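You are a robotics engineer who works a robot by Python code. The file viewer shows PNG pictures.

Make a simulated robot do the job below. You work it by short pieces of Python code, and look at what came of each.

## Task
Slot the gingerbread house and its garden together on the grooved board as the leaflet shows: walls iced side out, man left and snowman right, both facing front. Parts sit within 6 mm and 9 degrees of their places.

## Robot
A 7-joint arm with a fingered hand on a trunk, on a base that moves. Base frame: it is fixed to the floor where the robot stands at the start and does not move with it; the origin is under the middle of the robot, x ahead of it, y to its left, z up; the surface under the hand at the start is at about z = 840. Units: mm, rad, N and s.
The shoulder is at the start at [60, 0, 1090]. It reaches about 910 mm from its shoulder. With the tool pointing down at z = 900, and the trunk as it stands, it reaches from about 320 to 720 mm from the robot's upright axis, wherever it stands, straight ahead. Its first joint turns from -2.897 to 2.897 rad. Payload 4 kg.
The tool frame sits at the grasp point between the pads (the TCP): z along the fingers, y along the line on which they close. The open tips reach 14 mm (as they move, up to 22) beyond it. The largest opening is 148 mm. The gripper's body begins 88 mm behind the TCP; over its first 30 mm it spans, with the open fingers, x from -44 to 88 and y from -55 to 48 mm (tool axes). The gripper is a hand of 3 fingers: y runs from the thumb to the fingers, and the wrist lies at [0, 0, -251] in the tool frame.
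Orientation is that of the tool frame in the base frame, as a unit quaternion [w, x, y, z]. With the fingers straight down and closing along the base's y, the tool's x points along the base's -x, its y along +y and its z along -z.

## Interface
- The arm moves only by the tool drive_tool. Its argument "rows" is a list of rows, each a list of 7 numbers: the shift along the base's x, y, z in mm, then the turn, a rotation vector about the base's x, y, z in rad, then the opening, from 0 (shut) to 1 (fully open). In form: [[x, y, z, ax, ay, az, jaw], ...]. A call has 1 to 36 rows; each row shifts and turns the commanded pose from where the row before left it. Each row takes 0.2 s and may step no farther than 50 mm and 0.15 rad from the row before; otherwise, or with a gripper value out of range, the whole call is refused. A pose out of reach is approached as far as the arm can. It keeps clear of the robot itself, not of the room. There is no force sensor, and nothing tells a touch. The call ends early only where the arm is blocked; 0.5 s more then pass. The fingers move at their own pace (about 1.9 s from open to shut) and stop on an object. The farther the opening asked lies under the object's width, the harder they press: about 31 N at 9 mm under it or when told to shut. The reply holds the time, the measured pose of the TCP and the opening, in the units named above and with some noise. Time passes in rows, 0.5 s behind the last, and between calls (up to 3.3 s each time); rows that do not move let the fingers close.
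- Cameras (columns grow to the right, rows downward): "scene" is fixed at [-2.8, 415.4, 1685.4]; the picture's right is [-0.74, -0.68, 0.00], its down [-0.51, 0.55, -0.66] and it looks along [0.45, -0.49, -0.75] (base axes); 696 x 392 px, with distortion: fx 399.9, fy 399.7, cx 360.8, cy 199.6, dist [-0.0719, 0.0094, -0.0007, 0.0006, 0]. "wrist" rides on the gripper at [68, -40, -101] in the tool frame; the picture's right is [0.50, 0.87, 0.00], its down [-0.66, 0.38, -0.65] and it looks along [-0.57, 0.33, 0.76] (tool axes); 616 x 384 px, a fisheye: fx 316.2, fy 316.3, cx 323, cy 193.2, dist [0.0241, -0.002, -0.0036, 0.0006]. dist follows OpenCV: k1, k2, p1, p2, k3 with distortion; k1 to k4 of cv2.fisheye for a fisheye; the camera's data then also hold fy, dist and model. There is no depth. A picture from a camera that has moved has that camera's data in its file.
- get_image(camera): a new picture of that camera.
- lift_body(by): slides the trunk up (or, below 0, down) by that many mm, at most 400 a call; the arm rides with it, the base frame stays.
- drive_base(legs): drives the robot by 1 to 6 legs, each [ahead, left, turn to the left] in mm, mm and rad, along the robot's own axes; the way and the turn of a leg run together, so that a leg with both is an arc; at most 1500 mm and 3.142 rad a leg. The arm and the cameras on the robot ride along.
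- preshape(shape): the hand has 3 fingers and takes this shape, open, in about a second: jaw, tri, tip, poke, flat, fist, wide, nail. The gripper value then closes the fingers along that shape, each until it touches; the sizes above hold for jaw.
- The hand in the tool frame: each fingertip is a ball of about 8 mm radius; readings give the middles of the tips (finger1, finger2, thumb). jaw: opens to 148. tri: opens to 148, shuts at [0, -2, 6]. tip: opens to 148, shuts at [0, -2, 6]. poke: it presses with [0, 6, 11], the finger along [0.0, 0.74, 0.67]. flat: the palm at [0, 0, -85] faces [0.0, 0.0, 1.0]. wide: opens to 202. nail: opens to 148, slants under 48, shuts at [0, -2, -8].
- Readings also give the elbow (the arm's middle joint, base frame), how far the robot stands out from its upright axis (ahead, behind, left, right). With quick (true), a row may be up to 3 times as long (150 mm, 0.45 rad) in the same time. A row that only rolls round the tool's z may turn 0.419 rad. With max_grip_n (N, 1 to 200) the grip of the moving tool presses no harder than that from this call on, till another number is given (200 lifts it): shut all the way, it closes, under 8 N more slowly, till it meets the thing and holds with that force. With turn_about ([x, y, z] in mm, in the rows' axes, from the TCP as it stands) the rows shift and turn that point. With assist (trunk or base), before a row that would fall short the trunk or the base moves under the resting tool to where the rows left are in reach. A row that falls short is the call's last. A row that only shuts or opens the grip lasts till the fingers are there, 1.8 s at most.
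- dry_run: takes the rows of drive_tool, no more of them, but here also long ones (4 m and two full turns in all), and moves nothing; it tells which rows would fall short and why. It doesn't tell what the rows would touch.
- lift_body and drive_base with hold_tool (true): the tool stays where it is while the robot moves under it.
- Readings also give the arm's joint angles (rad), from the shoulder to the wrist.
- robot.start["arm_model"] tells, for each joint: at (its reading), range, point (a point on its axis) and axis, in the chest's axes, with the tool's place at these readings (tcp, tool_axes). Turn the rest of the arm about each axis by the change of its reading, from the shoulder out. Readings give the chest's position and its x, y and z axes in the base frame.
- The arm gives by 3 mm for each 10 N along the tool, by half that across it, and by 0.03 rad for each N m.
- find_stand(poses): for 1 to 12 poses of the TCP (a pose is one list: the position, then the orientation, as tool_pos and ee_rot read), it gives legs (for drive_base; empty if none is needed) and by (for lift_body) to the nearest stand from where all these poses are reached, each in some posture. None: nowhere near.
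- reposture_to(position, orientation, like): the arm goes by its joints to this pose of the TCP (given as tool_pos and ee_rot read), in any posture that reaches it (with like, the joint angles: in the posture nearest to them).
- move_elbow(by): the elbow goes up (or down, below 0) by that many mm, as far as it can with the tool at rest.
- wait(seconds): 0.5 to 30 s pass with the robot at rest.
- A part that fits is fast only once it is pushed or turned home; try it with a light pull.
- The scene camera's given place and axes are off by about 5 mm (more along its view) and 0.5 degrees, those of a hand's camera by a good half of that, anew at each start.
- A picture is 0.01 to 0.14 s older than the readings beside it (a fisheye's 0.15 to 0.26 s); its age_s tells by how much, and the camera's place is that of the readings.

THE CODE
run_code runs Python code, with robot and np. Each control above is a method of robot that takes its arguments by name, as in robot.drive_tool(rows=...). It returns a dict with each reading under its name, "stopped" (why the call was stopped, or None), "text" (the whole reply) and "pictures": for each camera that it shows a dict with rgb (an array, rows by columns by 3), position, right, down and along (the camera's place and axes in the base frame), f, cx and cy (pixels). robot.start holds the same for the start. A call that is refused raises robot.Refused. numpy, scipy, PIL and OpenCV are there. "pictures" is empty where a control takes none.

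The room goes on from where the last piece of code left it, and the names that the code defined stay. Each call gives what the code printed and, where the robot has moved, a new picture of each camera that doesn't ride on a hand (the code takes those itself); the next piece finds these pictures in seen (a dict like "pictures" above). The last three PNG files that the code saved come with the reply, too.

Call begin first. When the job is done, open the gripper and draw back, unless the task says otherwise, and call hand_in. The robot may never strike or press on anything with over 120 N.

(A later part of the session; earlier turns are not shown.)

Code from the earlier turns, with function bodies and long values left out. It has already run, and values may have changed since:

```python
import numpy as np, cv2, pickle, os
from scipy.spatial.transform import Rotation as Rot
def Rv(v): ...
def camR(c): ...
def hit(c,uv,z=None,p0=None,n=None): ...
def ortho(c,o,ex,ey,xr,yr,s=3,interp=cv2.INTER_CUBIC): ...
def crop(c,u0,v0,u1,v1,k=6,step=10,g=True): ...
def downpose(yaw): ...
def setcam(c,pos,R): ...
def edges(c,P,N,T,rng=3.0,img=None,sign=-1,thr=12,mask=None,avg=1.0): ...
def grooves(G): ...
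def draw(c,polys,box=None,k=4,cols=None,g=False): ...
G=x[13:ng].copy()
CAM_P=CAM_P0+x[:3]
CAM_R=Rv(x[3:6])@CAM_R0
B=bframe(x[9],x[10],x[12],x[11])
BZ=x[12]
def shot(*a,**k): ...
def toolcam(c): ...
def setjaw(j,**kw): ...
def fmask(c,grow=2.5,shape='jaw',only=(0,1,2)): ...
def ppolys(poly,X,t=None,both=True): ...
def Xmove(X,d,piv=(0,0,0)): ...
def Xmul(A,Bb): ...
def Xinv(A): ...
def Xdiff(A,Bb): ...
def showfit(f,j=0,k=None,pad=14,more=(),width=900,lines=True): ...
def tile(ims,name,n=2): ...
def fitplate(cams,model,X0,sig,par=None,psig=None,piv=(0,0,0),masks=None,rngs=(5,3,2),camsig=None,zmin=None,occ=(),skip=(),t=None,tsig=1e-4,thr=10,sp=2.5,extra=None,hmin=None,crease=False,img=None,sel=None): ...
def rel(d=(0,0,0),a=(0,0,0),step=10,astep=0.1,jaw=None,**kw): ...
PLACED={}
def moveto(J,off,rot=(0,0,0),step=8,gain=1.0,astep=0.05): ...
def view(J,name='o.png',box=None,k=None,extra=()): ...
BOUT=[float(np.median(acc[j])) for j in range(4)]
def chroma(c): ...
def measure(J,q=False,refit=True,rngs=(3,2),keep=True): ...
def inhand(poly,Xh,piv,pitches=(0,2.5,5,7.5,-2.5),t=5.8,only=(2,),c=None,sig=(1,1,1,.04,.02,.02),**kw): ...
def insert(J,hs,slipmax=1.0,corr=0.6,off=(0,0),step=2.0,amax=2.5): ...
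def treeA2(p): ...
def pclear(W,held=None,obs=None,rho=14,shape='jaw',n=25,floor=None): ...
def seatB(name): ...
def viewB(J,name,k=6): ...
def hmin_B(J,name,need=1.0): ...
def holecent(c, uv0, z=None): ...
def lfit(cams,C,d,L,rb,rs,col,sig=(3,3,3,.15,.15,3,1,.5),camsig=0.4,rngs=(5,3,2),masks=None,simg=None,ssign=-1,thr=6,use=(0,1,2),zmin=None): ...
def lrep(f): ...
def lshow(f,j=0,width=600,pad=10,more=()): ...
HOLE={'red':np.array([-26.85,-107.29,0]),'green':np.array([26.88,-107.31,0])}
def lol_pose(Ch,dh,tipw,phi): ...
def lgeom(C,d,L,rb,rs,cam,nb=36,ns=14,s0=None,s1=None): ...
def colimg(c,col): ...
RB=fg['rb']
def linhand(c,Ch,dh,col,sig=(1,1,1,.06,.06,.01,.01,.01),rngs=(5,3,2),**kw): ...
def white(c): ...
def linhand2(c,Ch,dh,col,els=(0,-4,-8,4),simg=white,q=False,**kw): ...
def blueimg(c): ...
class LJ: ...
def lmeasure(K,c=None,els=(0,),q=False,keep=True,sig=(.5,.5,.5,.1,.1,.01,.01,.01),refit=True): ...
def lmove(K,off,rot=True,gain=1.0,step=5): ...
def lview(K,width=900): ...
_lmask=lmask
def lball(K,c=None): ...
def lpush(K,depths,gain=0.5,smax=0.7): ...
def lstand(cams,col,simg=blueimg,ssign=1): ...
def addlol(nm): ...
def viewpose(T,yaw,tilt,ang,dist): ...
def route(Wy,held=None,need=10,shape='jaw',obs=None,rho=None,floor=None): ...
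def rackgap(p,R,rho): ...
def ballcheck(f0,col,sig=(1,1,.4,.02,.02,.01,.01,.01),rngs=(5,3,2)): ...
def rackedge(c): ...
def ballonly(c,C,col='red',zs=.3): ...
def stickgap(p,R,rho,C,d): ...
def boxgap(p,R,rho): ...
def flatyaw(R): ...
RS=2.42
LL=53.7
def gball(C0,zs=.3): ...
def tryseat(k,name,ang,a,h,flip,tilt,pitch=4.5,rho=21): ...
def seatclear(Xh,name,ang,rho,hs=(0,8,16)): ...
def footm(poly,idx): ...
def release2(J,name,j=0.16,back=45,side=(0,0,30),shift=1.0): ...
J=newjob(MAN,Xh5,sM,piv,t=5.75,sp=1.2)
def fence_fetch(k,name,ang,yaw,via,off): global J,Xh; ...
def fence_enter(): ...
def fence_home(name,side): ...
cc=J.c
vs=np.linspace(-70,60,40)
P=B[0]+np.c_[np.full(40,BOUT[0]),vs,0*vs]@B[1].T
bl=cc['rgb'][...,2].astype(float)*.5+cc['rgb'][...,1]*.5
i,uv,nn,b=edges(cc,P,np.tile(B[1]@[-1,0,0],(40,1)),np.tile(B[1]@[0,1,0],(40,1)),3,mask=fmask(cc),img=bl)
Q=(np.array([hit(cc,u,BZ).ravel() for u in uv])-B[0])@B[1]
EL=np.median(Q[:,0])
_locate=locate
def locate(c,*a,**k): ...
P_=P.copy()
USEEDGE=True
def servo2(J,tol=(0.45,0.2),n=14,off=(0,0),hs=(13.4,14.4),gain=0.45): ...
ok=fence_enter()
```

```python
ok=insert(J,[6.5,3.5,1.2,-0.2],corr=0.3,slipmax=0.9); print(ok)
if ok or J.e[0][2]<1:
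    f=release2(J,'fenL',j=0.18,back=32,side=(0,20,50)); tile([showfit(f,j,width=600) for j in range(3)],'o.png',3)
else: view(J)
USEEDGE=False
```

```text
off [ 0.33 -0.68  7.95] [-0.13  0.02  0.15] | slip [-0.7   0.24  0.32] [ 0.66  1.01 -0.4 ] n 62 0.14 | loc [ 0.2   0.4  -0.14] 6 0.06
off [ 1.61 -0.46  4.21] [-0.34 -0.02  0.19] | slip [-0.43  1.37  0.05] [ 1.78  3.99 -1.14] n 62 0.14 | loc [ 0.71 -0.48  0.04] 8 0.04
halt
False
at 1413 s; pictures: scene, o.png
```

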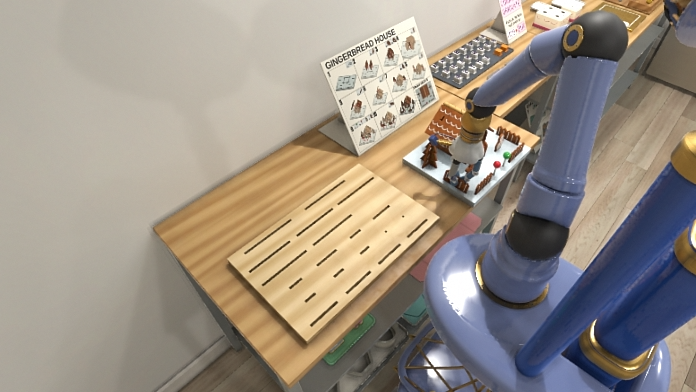

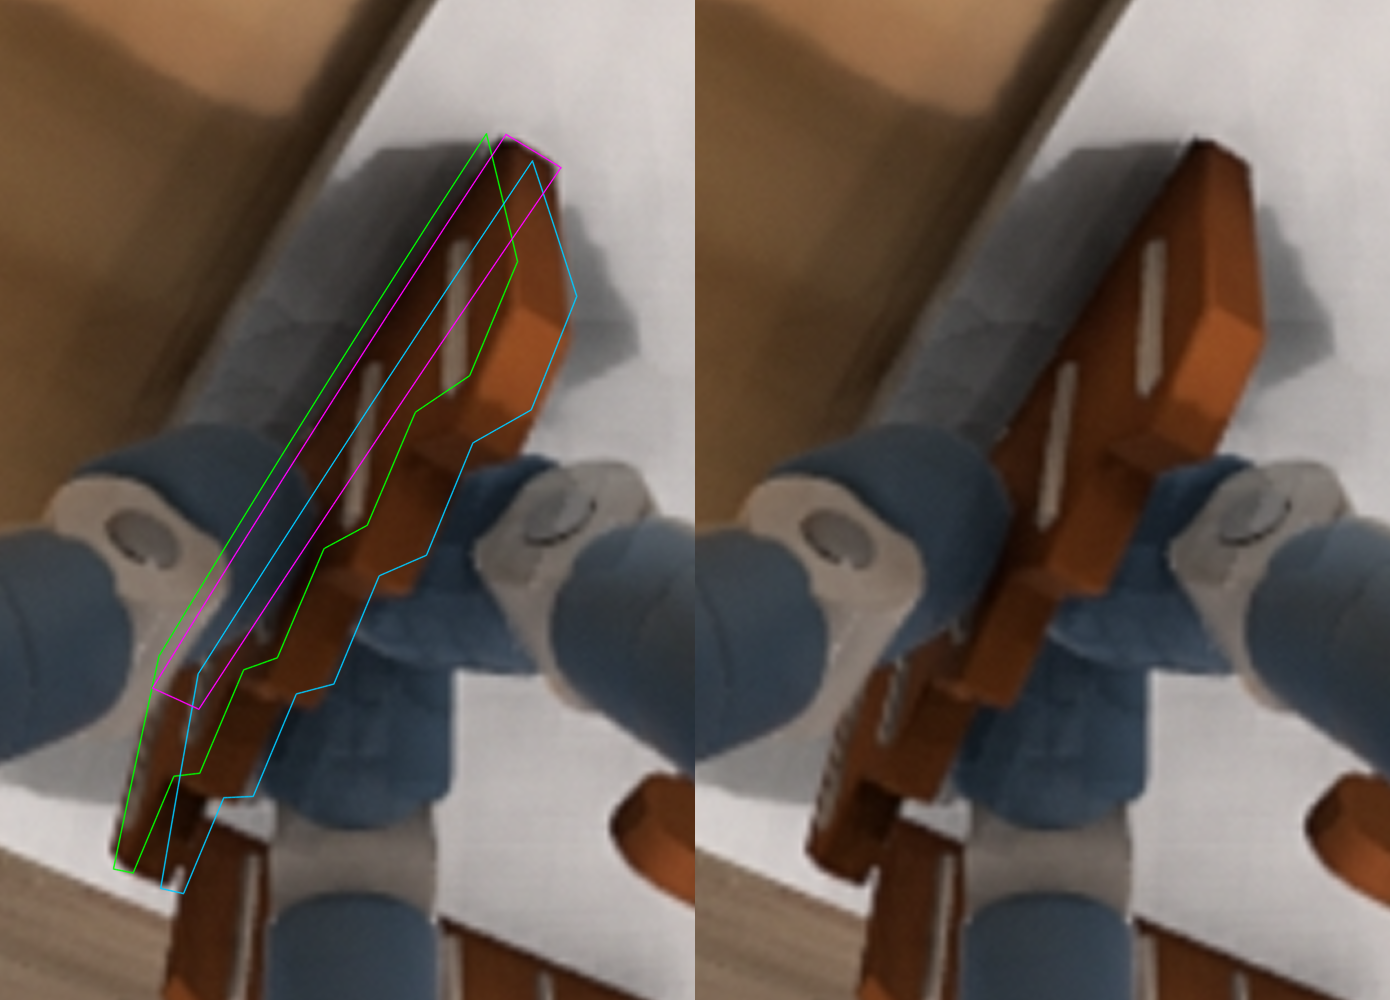

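```python
USEEDGE=True
c=shot(); tc=toolcam(c); cc=locate(c,(J.poly,J.Xh)); best=None
for roll in (3,6,9):
    for dz in (0,2,4):
        X1=Xmove(J.Xh,[1,0.3,dz,np.radians(1),np.radians(roll),0],piv=J.piv)
        f=fitplate([tc],J.poly,X1,(1.5,1,1.5,.03,.04,.02),piv=J.piv,rngs=(5,3,2),masks=[fmask(c,only=(2,))],t=5.75,sp=1.5,img=chroma,hmin=9)
        s=(np.abs(f['res'][0])<.35).sum()
        if best is None or s>best[0]: best=(s,f)
f=best[1]; print(best[0],f['n'],Xdiff(J.Xh,f['X']),f['sd'])
Xw=Xmul((cc['hp'],cc['hR']),f['X']); print(Xdiff(J.goal,Xw)); Xs=Xmul(Xinv(J.goal),Xw)
print([ (Xs[0]+Xs[1]@[a,0,0]).round(2) for a in (-39.7,39.7)],c['tips'].tolist(),cc['hp'])
tile([showfit(f,0,width=1000),showfit(f,0,width=1000,lines=False)],'o.png',2)
```

```text
62 [80] (array([-3.37, -0.67,  2.11]), array([-0.09,  6.42, -0.18])) [0.42 0.25 0.53 0.01 0.01 0.   0.  ]
(array([-1.72, -1.13,  6.33]), array([-0.44,  6.4 , -0.  ]))
[array([-41.18,  -1.11,  10.75]), array([37.73, -1.14,  1.9 ])] [[6.4, 5.0, 4.2], [-5.4, 5.1, 5.6], [-0.1, -11.6, 5.9]] [ 326.36 -344.43  888.63]
at 1414 s; pictures: scene, o.png
```

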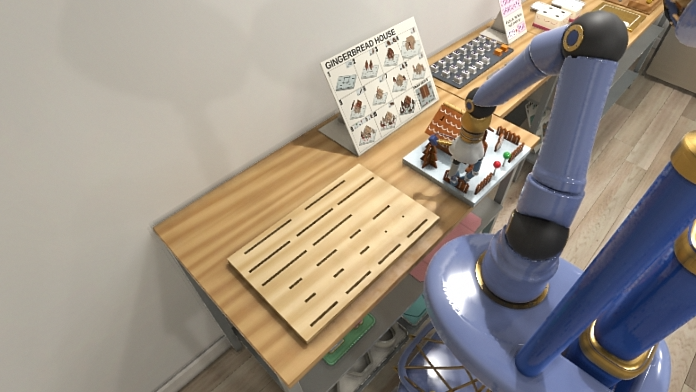

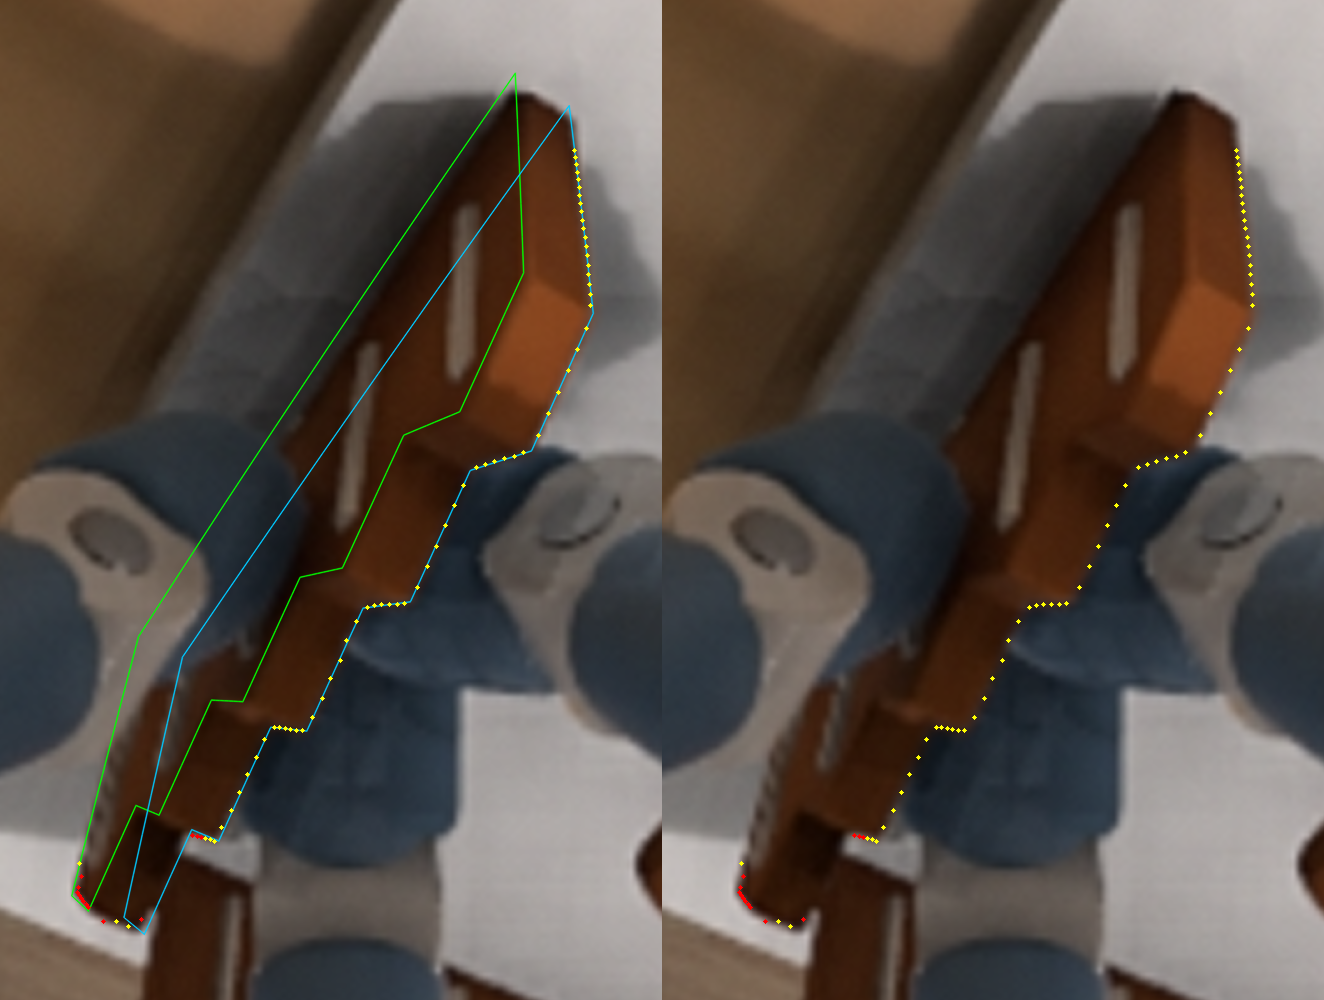

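```python
J.Xh=f['X']; rel(J.goal[1]@[0.8,0.5,6],step=1.5); rel(J.goal[1]@[0,0,14],step=3); rel(J.goal[1]@[0,5,0],step=3)
J.img=None; f=inhand(J.poly,J.Xh,J.piv,t=5.75,sp=1.5,pitches=(0,1.5,-1.5),sig=(1,1,1,.04,.04,.02)); J.Xh=f['X']; measure(J); 
print(seatclear(J.Xh,'fenL',-np.pi/2,21))
moveto(J,[0,5,24],step=4); measure(J); measure(J); print(J.c.get('du')); view(J)
```

```text
in hand (array([ 3.27,  0.77, -1.47]), array([ 0.55, -5.89, -0.11])) good 85 of [92] 0.10 sd [0.08 0.05 0.15] [0.07 0.13 0.06]
off [ 0.89  5.49 22.61] [ 0.24  0.51 -0.25] | slip [ 0.02  0.01 -0.03] [ 0.   -0.03 -0.  ] n 75 0.08 | loc [ 1.44  0.48 -0.24] 13 0.20
(10.0, 'floor', 0)
off [-0.01  5.45 24.26] [ 0.28 -0.25 -0.22] | slip [-0.02 -0.02  0.03] [ 0.02 -0.01 -0.01] n 73 0.12 | loc [ 0.59  0.07 -0.06] 13 0.13
off [ 0.09  5.52 24.29] [ 0.28 -0.26 -0.2 ] | slip [ 0.   -0.    0.02] [ 0.   -0.01  0.01] n 73 0.12 | loc [ 0.48  0.08 -0.06] 13 0.16
-0.258259425378327
at 1420 s; pictures: scene, o.png
```

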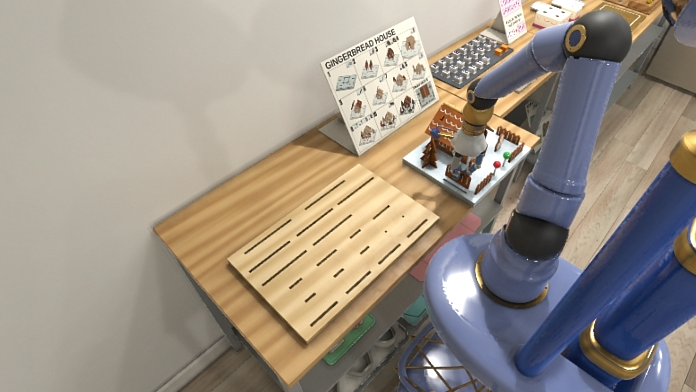

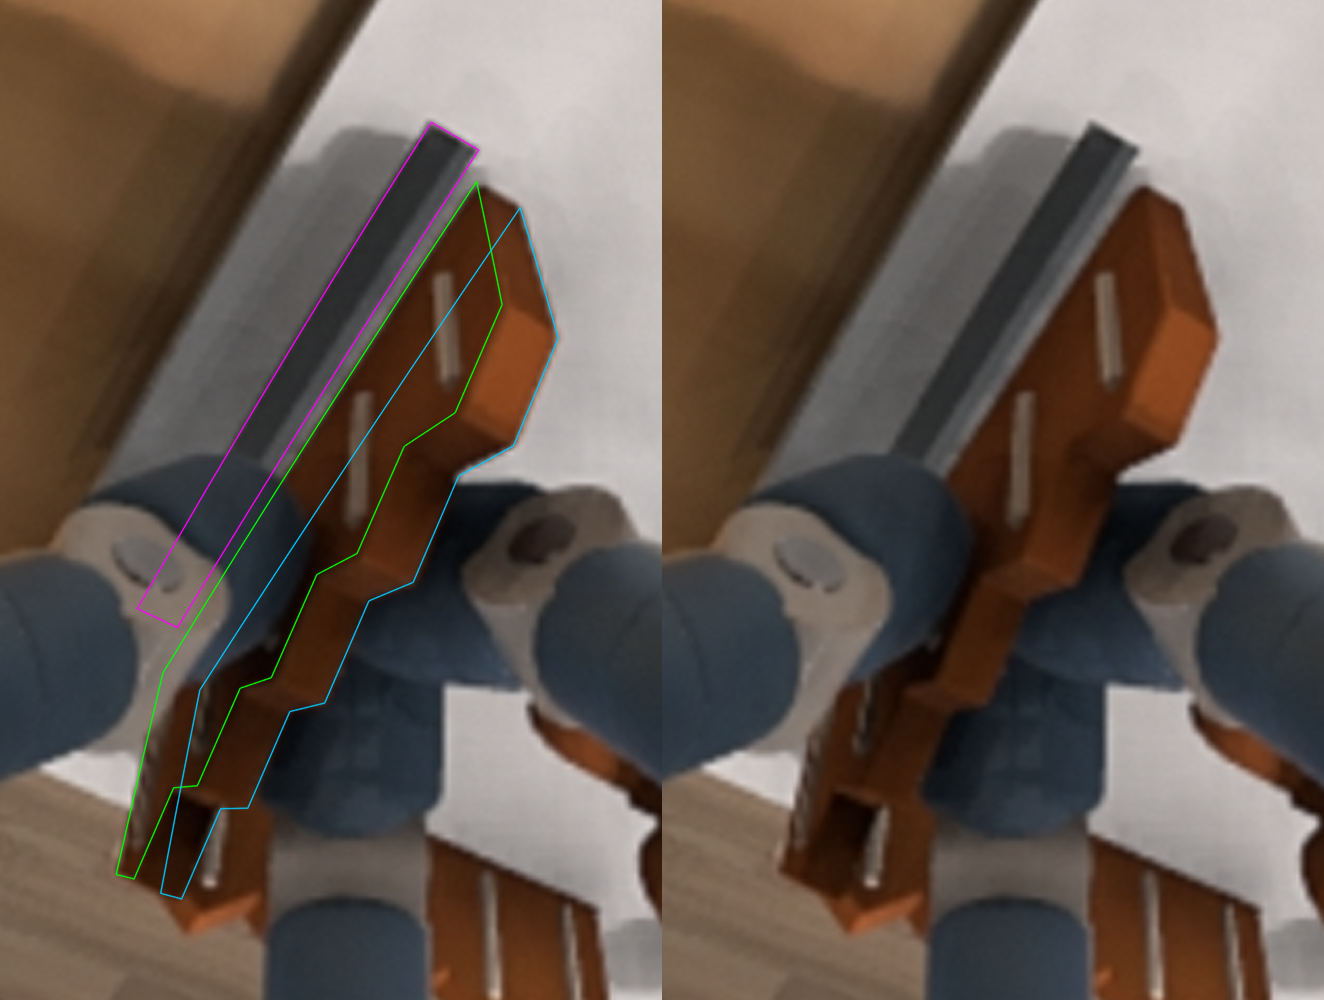

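```python
_locate2=locate
gu,gv,gl,_=grooves(G)['fenL']; PE=B[0]+np.array([[gu+x,gv+gl/2,0] for x in (-1.6,-.5,.6)])@B[1].T
def locate(c,*a,**k):
    cc=_locate2(c,*a,**k)
    if USEEDGE:
        i,uv,nn,b=edges(cc,PE,np.tile(B[1]@[0,-1,0],(3,1)),np.tile(B[1]@[1,0,0],(3,1)),3,img=cc['rgb'][...,2].astype(float)*.5+cc['rgb'][...,1]*.5,avg=.4)
        if len(i)>=2:
            dv=gv+gl/2-np.median(((np.array([hit(cc,u,BZ).ravel() for u in uv])-B[0])@B[1])[:,1]); d=B[1][:,1]*dv
            c2=setcam(cc,np.array(cc['position'])+d,camR(cc)); c2['hp']=cc['hp']+d; c2['hR']=cc['hR']; c2['loc']=cc['loc']; c2['dv']=dv; return c2
    return cc
measure(J,refit=False); print(J.c.get('dv'))
J.img=chroma; moveto(J,[0.3,0,17],step=4); measure(J); print(J.c.get('dv'))
moveto(J,[0.3,0,15],step=4); measure(J,refit=False)
ok=servo2(J,tol=(0.4,0.22),hs=(14.0,15.0),off=(0.3,0)); print(J.c.get('dv'))
if ok:
    measure(J,keep=False); ok=insert(J,[10.2],corr=0.2,slipmax=0.8,off=(0.3,0),amax=1.5)
    if ok: ok=insert(J,[7.5],corr=0.2,slipmax=0.8,off=(0.3,0),amax=1.5)
print(ok); view(J)
```

```text
off [ 0.05  5.5  24.25] [ 0.28 -0.26 -0.24] | slip [0. 0. 0.] [0. 0. 0.] n 73 0.12 | loc [ 0.49  0.04 -0.1 ] 13 0.14
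0.05657636192692017
off [ 0.48 -0.16 16.67] [-0.17 -0.1   0.25] | slip [ 0.17 -0.01 -0.01] [-0.12 -0.24  0.05] n 78 0.15 | loc [0.82 0.54 0.07] 5 0.09
-0.016350478782401368
off [ 0.38 -0.07 15.73] [-0.29 -0.23 -0.17] | slip [0. 0. 0.] [0. 0. 0.] n 78 0.15 | loc [ 1.05  0.89 -0.31] 5 0.08
[ 0.4  -0.07 13.4 ] 0.02758995792432195
off [ 0.39 -0.01 13.42] [-0.27 -0.17 -0.23] | slip [-0.21 -0.28  0.23] [-0.28  0.07  0.07] n 56 0.10 | loc [1.07 0.09 0.33] 5 0.06
off [ 0.38  0.15 10.22] [-0.26 -0.16 -0.18] | slip [-0.25 -0.37  0.14] [-0.44  0.16  0.03] n 58 0.13 | loc [-0.2  -0.59  0.19] 4 0.07
off [-0.15  0.09  8.3 ] [-0.27 -0.2  -0.14] | slip [-0.37 -0.54  0.18] [-0.76  0.82  0.39] n 62 0.12 | loc [ 0.26 -0.06 -0.02] 5 0.04
True
at 1428 s; pictures: scene, o.png
```

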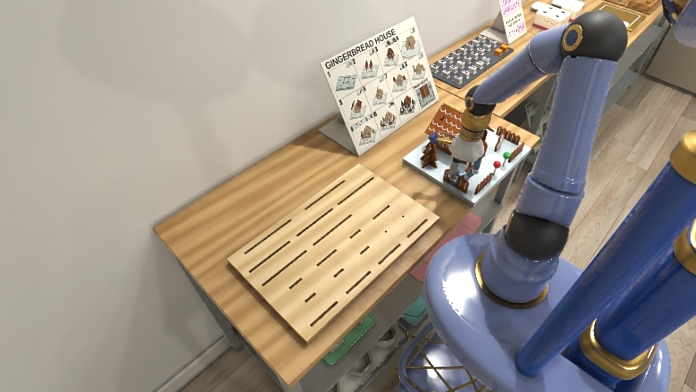

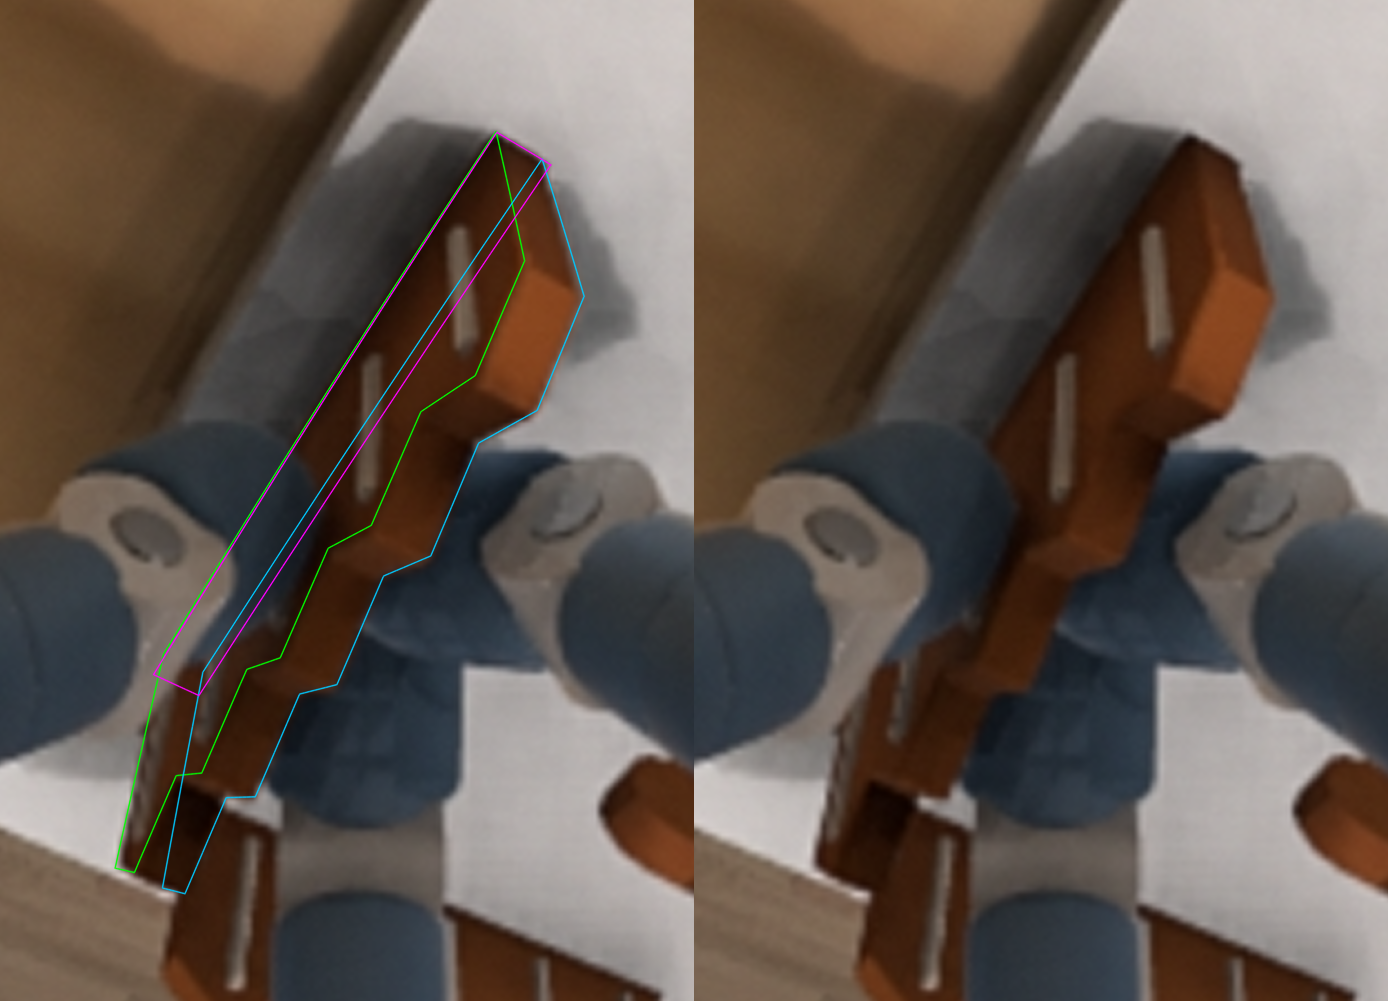

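```python
rel(J.goal[1]@[1.1,0,0.6],step=1); measure(J,keep=False)
ok=True
for h in (6.8,5,3,1.3,-0.1):
    r=J.slip[1][1]; da=np.clip(0.6*(r-0.1),-.6,.6) if abs(r-0.1)>0.45 else 0
    rel(J.goal[1]@[da,-0.3*J.e[0][1],h-J.e[0][2]],step=1.2); measure(J,keep=False)
    if abs(J.slip[1][1])>2 or J.slip[0][2]>1.1: ok=False; break
print(ok); view(J)
```

```text
off [1.06 0.08 8.51] [-0.23 -0.2  -0.17] | slip [-0.47 -0.57  0.19] [-0.65  0.43  0.11] n 59 0.13 | loc [ 1.29  0.89 -0.43] 5 0.14
off [1.22 0.3  5.41] [-0.22 -0.18 -0.04] | slip [-0.52 -0.56  0.28] [-0.61  0.44  0.16] n 66 0.14 | loc [-0.44 -0.76  0.28] 7 0.05
off [1.25 0.28 5.41] [-0.23 -0.18 -0.05] | slip [-0.47 -0.44  0.2 ] [-0.48  0.43  0.13] n 65 0.14 | loc [-0.43 -0.78  0.29] 7 0.06
off [1.   0.19 3.15] [-0.31 -0.21 -0.19] | slip [-0.25 -0.58  0.1 ] [-0.72  0.13  0.17] n 65 0.12 | loc [-0.08 -0.06  0.03] 7 0.05
off [0.9  0.25 1.25] [-0.25 -0.19 -0.15] | slip [-0.32 -0.75  0.28] [-0.88  0.14  0.22] n 63 0.15 | loc [-0.12 -0.03  0.03] 7 0.02
off [0.94 0.22 0.16] [-0.28 -0.21 -0.18] | slip [-0.36 -0.78  0.3 ] [-0.9   0.03  0.31] n 65 0.12 | loc [ 0.4   0.36 -0.17] 8 0.04
True
at 1435 s; pictures: scene, o.png
```

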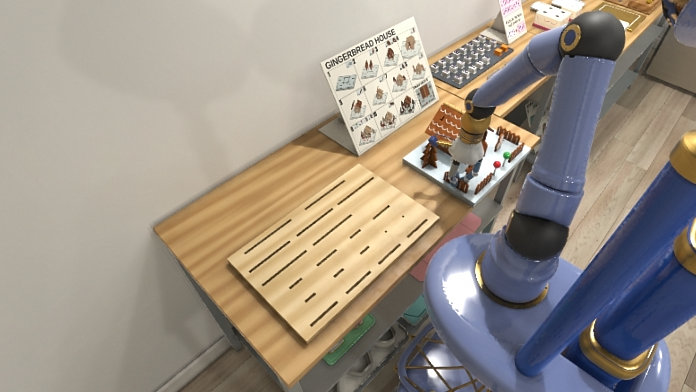

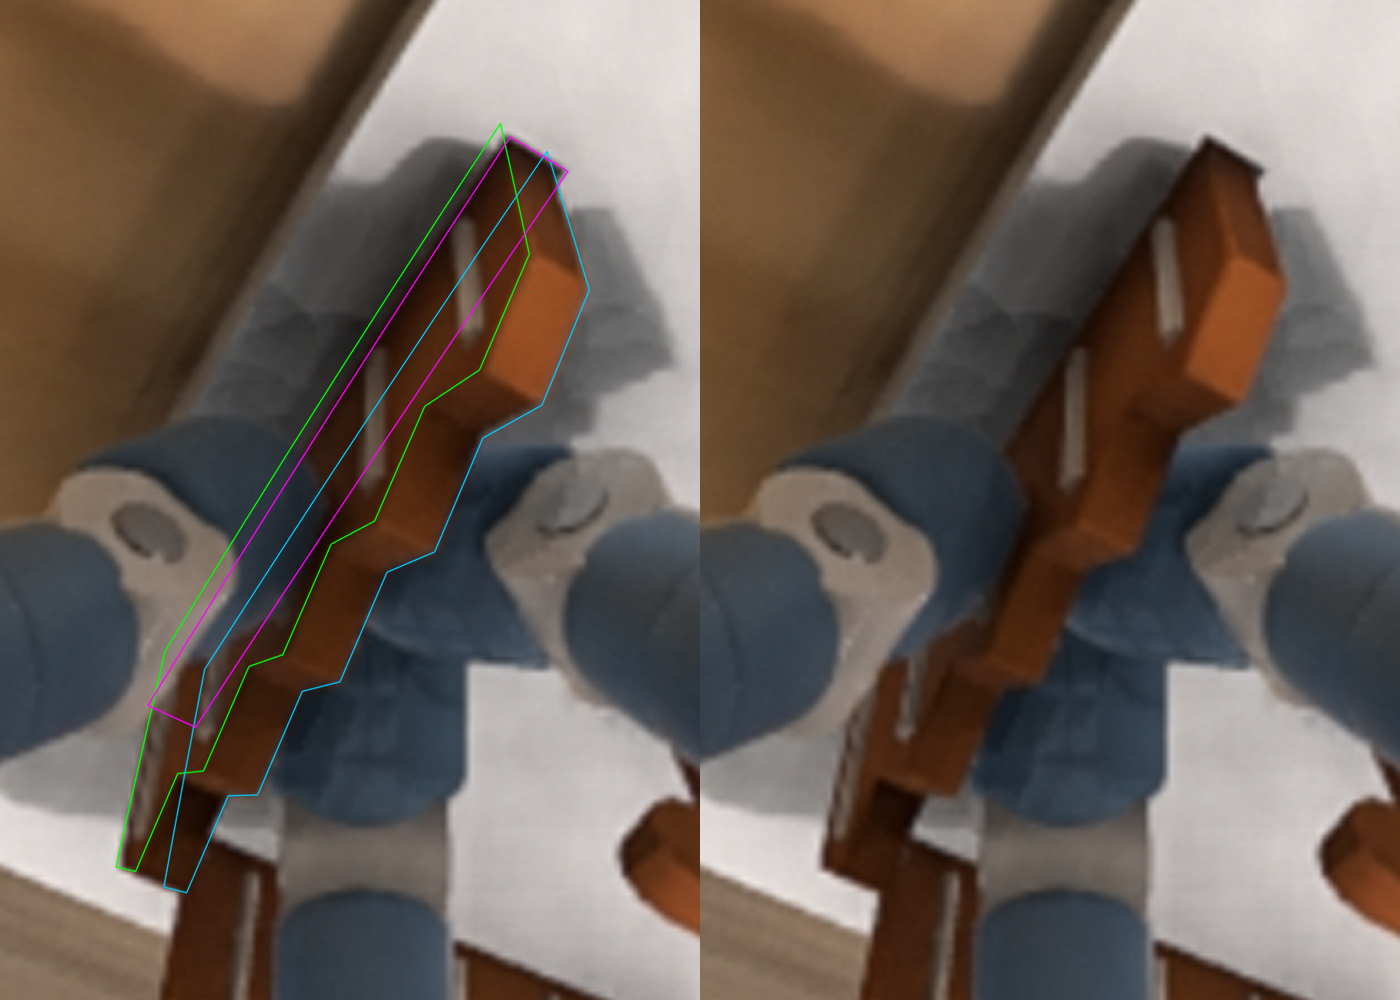

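```python
f=release2(J,'fenL',j=0.18,back=32,side=(0,20,50)); USEEDGE=False
route([([300,-320,1040],-2.6),([290,-340,1060],-1.3)],need=15); setjaw(0.9); FV=[]
def look(C,T,yaw):
    al=np.array(T,float)-np.array(C,float); al/=np.linalg.norm(al); R0=downpose(yaw); a0=R0@CAM_R[:,2]; ax=np.cross(a0,al); R=Rv(ax/np.linalg.norm(ax)*np.arccos(a0@al))@R0
    return np.array(C,float)-R@CAM_P,yaw,R
Tb=B[0]+[0,0,30]
for C,yaw in (([290,-270,1150],-1.7),([150,-480,1130],-0.55),([230,-680,1130],0.3)):
    w=look(C,Tb+[10,0,20],yaw); print(w[0]); route([w],need=15); FV.append(shot())
tile([cv2.resize(np.ascontiguousarray(x['rgb'][::-1,::-1]),None,fx=1.6,fy=1.6,interpolation=cv2.INTER_CUBIC) for x in FV],'o.png',2)
```

```text
part (1000000000.0,) hand (11.5, 'floor', 0, 0.04)
stands at [ 0.9   0.39 -0.2 ] [-0.04 -0.43 -0.05] n [38, 51, 62] med 0.11 board shift [-0.88  0.09  0.07]
part (1000000000.0,) hand (60.4, 'fenL', 0, 0.04)
rows [1, 4]
every row is in reach
[ 325.04 -350.79 1049.41]
part (1000000000.0,) hand (77.2, 'stick', 0, 1.0)
rows [1]
every row is in reach
[ 241.88 -482.93 1032.92]
part (1000000000.0,) hand (41.5, 'stick', 0, 0.79)
rows [2]
every row is in reach
[ 288.83 -606.11 1035.38]
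part (1000000000.0,) hand (41.7, 'stick', 0, 0.25)
rows [2]
every row is in reach
at 1454 s; pictures: scene, o.png
```

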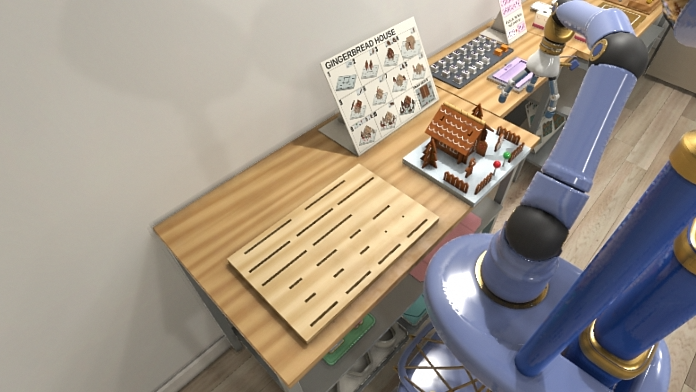

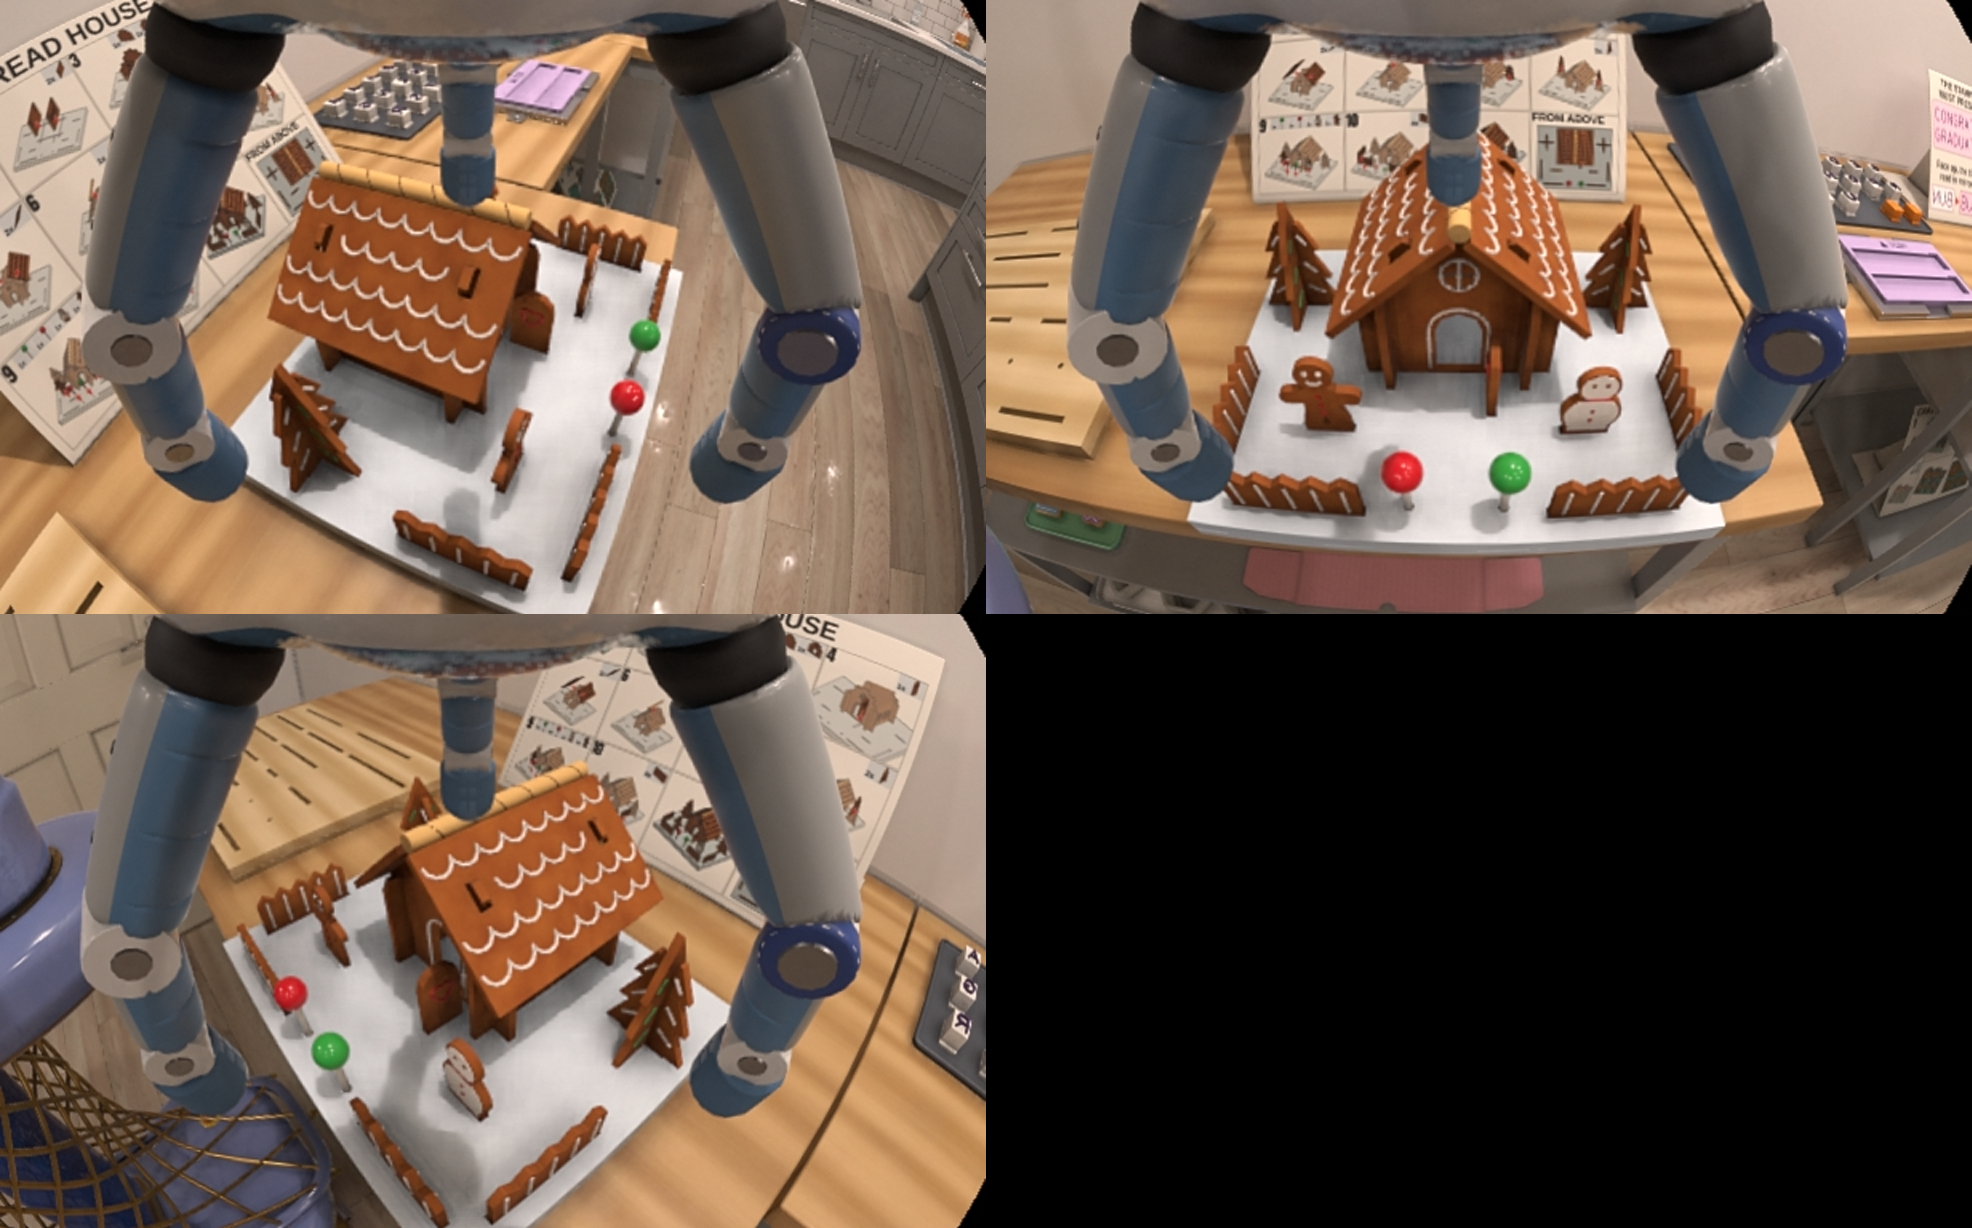

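```python
FL=[locate(c,q=False) for c in FV]
for nm in ('red','green'):
    hw=B[0]+B[1]@HOLE[nm]; f=lfit(FL,hw+[0,0,43],[0,0,-1],LL,RB,RS,nm,sig=(3,3,3,.001,.001,.01,.3,.01),camsig=.3,rngs=(6,3,2),masks=[_lmask(c) for c in FL],use=(0,),thr=4); b=(f['C']-hw)@B[1]
    print(nm,b,np.degrees(np.arctan2(np.hypot(*b[:2]),b[2]+5)).round(1),f['n'],f['sd'][:3])
ims=[]
for c in FL:
    pl=[]
    for k,(p,X) in PLACED.items():
        if k.startswith('lol') or k in ('back','wallL','wallR','front'): continue
        pl+=ppolys(p,Xmul(B,X),5.75,both=False)
    ims.append(np.ascontiguousarray(draw(c,pl,(130,0,490,335),2.7,cols=[(0,255,0)]*len(pl))[::-1,::-1]))
tile(ims[:2],'o.png',2); tile([ims[2],np.ascontiguousarray(crop(FL[1],230,120,420,300,k=5,g=False)[::-1,::-1])],'o2.png',2)
for k,(p,X) in PLACED.items():
    if not k.startswith('lol'): print(k,X[0].round(1),np.degrees(Rot.from_matrix(X[1]).as_rotvec()).round(1))
```

```text
loc [ 0.3   1.31 -0.07] [ 0.01 -0.01 -0.01] n 60 med 0.08 sd [0.42 1.11 0.41]
loc [ 0.69  0.95 -0.06] [ 0.   -0.    0.03] n 31 med 0.05 sd [0.85 0.63 0.35]
loc [-0.38  0.29 -0.  ] [0.   0.   0.02] n 9 med 0.03 sd [1.   1.18 0.63]
red [-0.01 -0.16 42.41] 0.2 [31, 31, 31] [0.19 0.21 0.31]
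green [ 0.17  0.1  42.77] 0.2 [31, 31, 31] [0.19 0.21 0.31]
wallR [ 44.8  44.8 -12.7] [ 0.1  0.1 89.9]
wallL [-44.7  45.6 -12.7] [  0.1   0.1 -90.3]
door [ 21.6 -28.5 -11.7] [ 0.1  0.1 90.1]
front [  0.4  -4.2 -12. ] [ 0.  -0.1  0. ]
back [  0.4  95.7 -12. ] [ -0.   -0.3 179.7]
roofR [77.3 46.2 56.5] [-37.5 -37.5  84.2]
roofL [-75.6  45.2  57.2] [-37.4  37.5 -84.2]
stick [  0.5  45.6 126.8] [ 0.  0. 90.]
treeL [-122.1   60.1  -11.6] [ 0.1 -0.3  0. ]
treeR [121.6  60.  -11.8] [-0.2  0.4  0. ]
treeBL [-122.8   60.6   -0.9] [-0.  0. 90.]
treeBR [122.1  60.5  -0.3] [-0.1  0.2 89.9]
snow [ 80.4 -54.3 -11.9] [-0.  0.  0.]
man [-80.6 -54.4 -11.9] [0.3 0.1 0.7]
fenR [143.6 -50.3 -12.3] [ 0.5 -0.3 89.8]
fenFR [  92.9 -110.4  -12. ] [ 0.5 -0.4  0. ]
fenFL [ -91.  -110.8  -12.2] [ 0.1 -0.3  0.3]
fenL [-143.3  -52.3  -12.2] [ -0.4  -0.3 -90.1]
at 1454 s; pictures: o.png, o2.png
```

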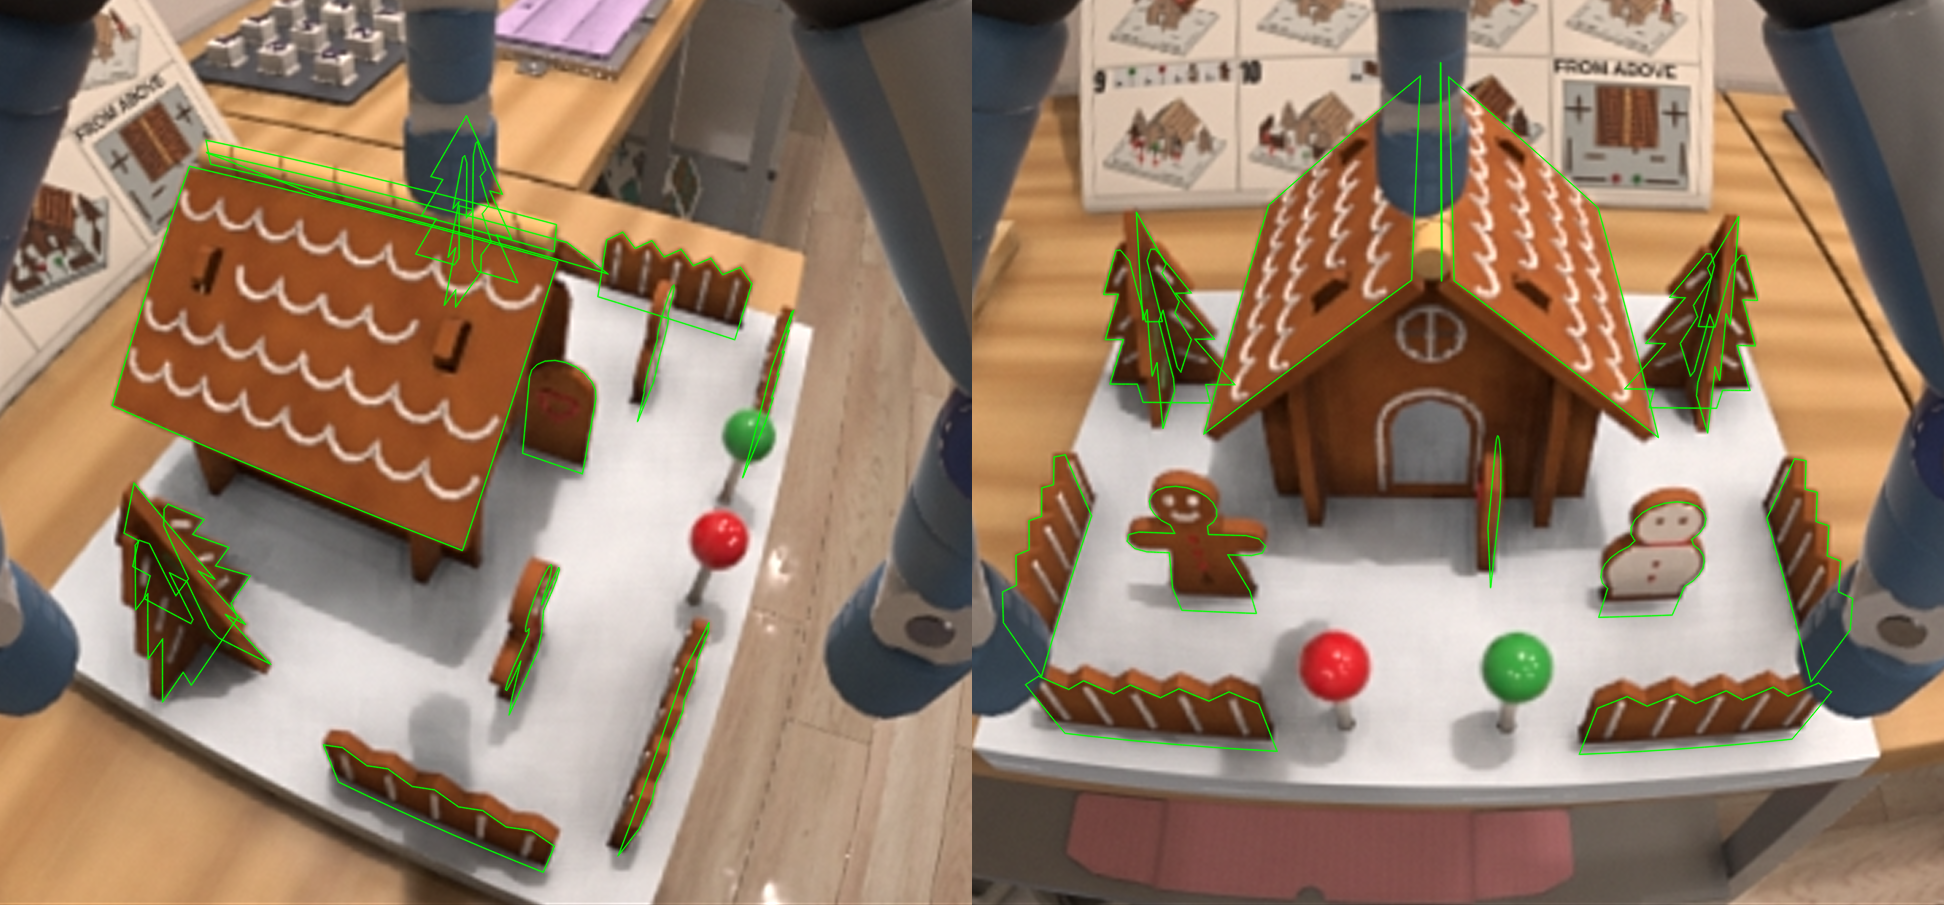

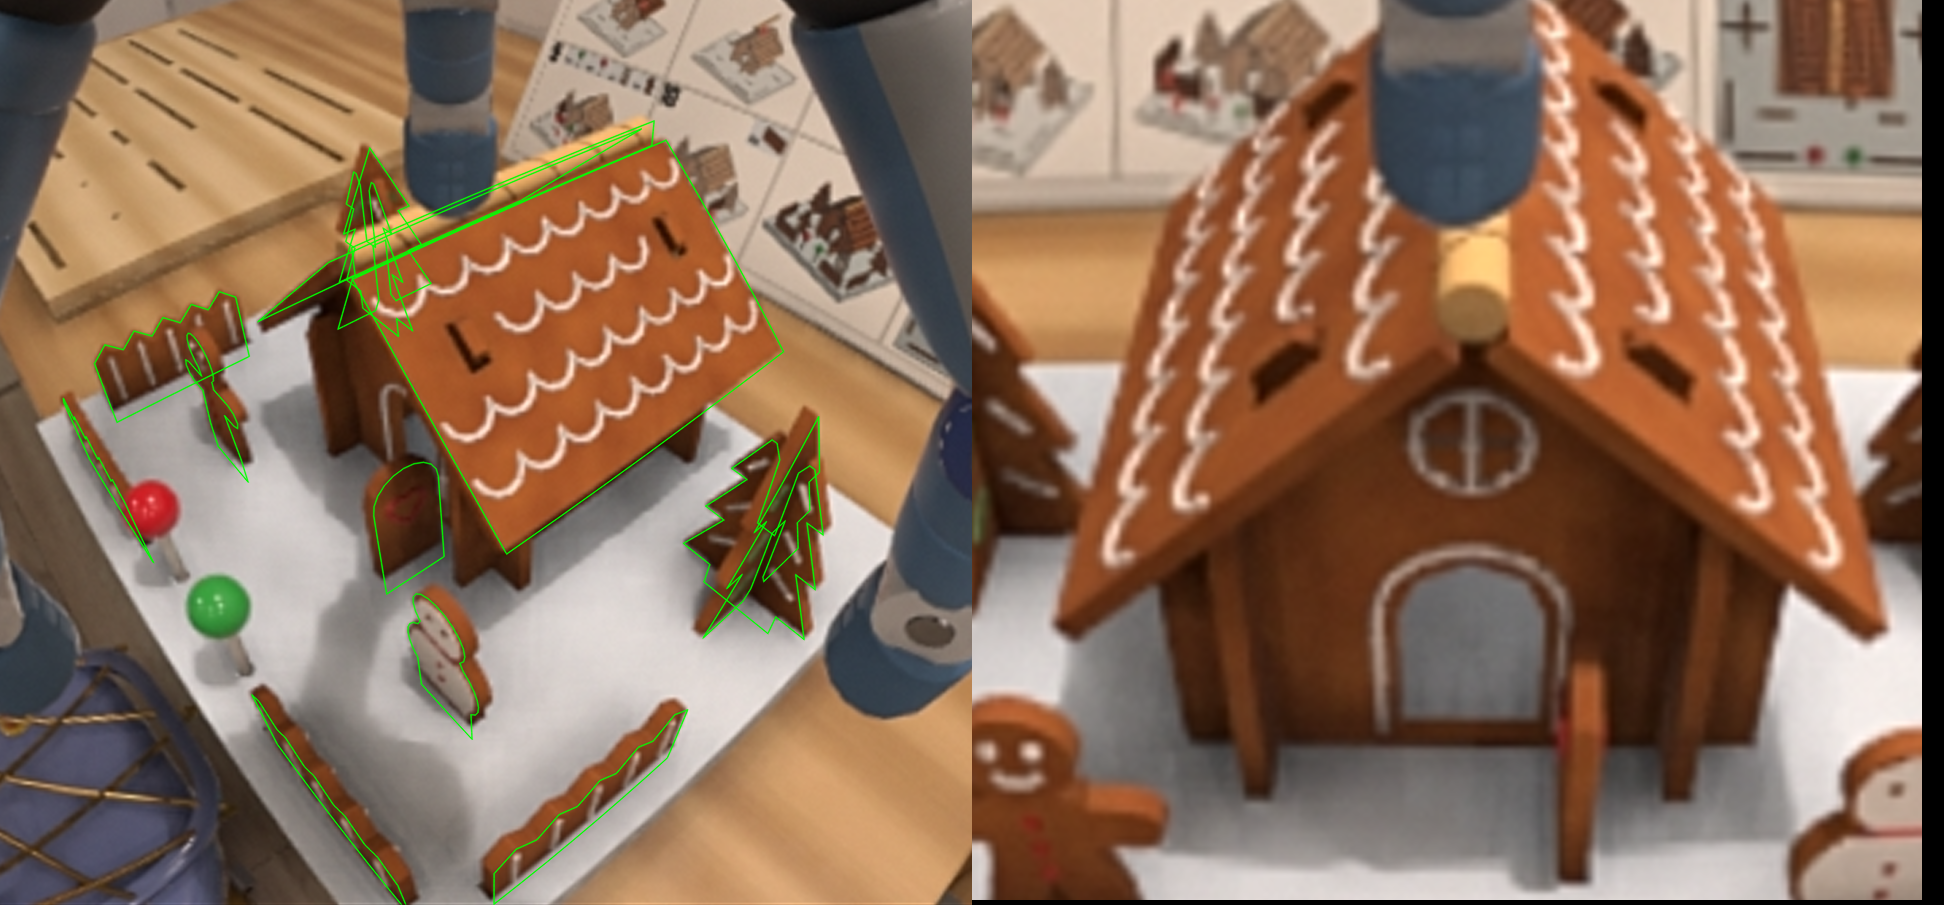

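```python
s0=robot.start['pictures']['scene']; s1=robot.get_image(camera='scene')['pictures']['scene']
for s in (s0,s1):
    s.setdefault('fy',399.7); s.setdefault('dist',[-0.0719,0.0094,-0.0007,0.0006,0]); s.setdefault('model','pinhole')
ims=[]
for s in (s0,s1):
    im=ortho(s,[0,0,BZ],[0,-1,0],[-1,0,0],(200,760),(-660,-200),s=1.7)
    for y in range(200,760,50): cv2.line(im,(int((y-200)*1.7),0),(int((y-200)*1.7),800),(0,255,255),1); cv2.putText(im,str(-y),(int((y-200)*1.7)+2,12),0,.45,(0,0,255),1)
    for x in range(250,660,50): cv2.line(im,(0,int((660-x)*1.7)),(960,int((660-x)*1.7)),(0,255,255),1); cv2.putText(im,str(x),(2,int((660-x)*1.7)-2),0,.45,(0,0,255),1)
    ims.append(im)
tile(ims,'o.png',2); tile([cv2.resize(s['rgb'],None,fx=1.4,fy=1.4,interpolation=cv2.INTER_CUBIC) for s in (s0,s1)],'o2.png',2)
print([(B[0]+B[1]@[u,v,0]).round(0).tolist() for u in (-160,160) for v in (-130,130)])
```

```text
[[251.0, -322.0, 859.0], [510.0, -332.0, 859.0], [238.0, -642.0, 859.0], [498.0, -652.0, 859.0]]
at 1454 s; pictures: o.png, o2.png
```

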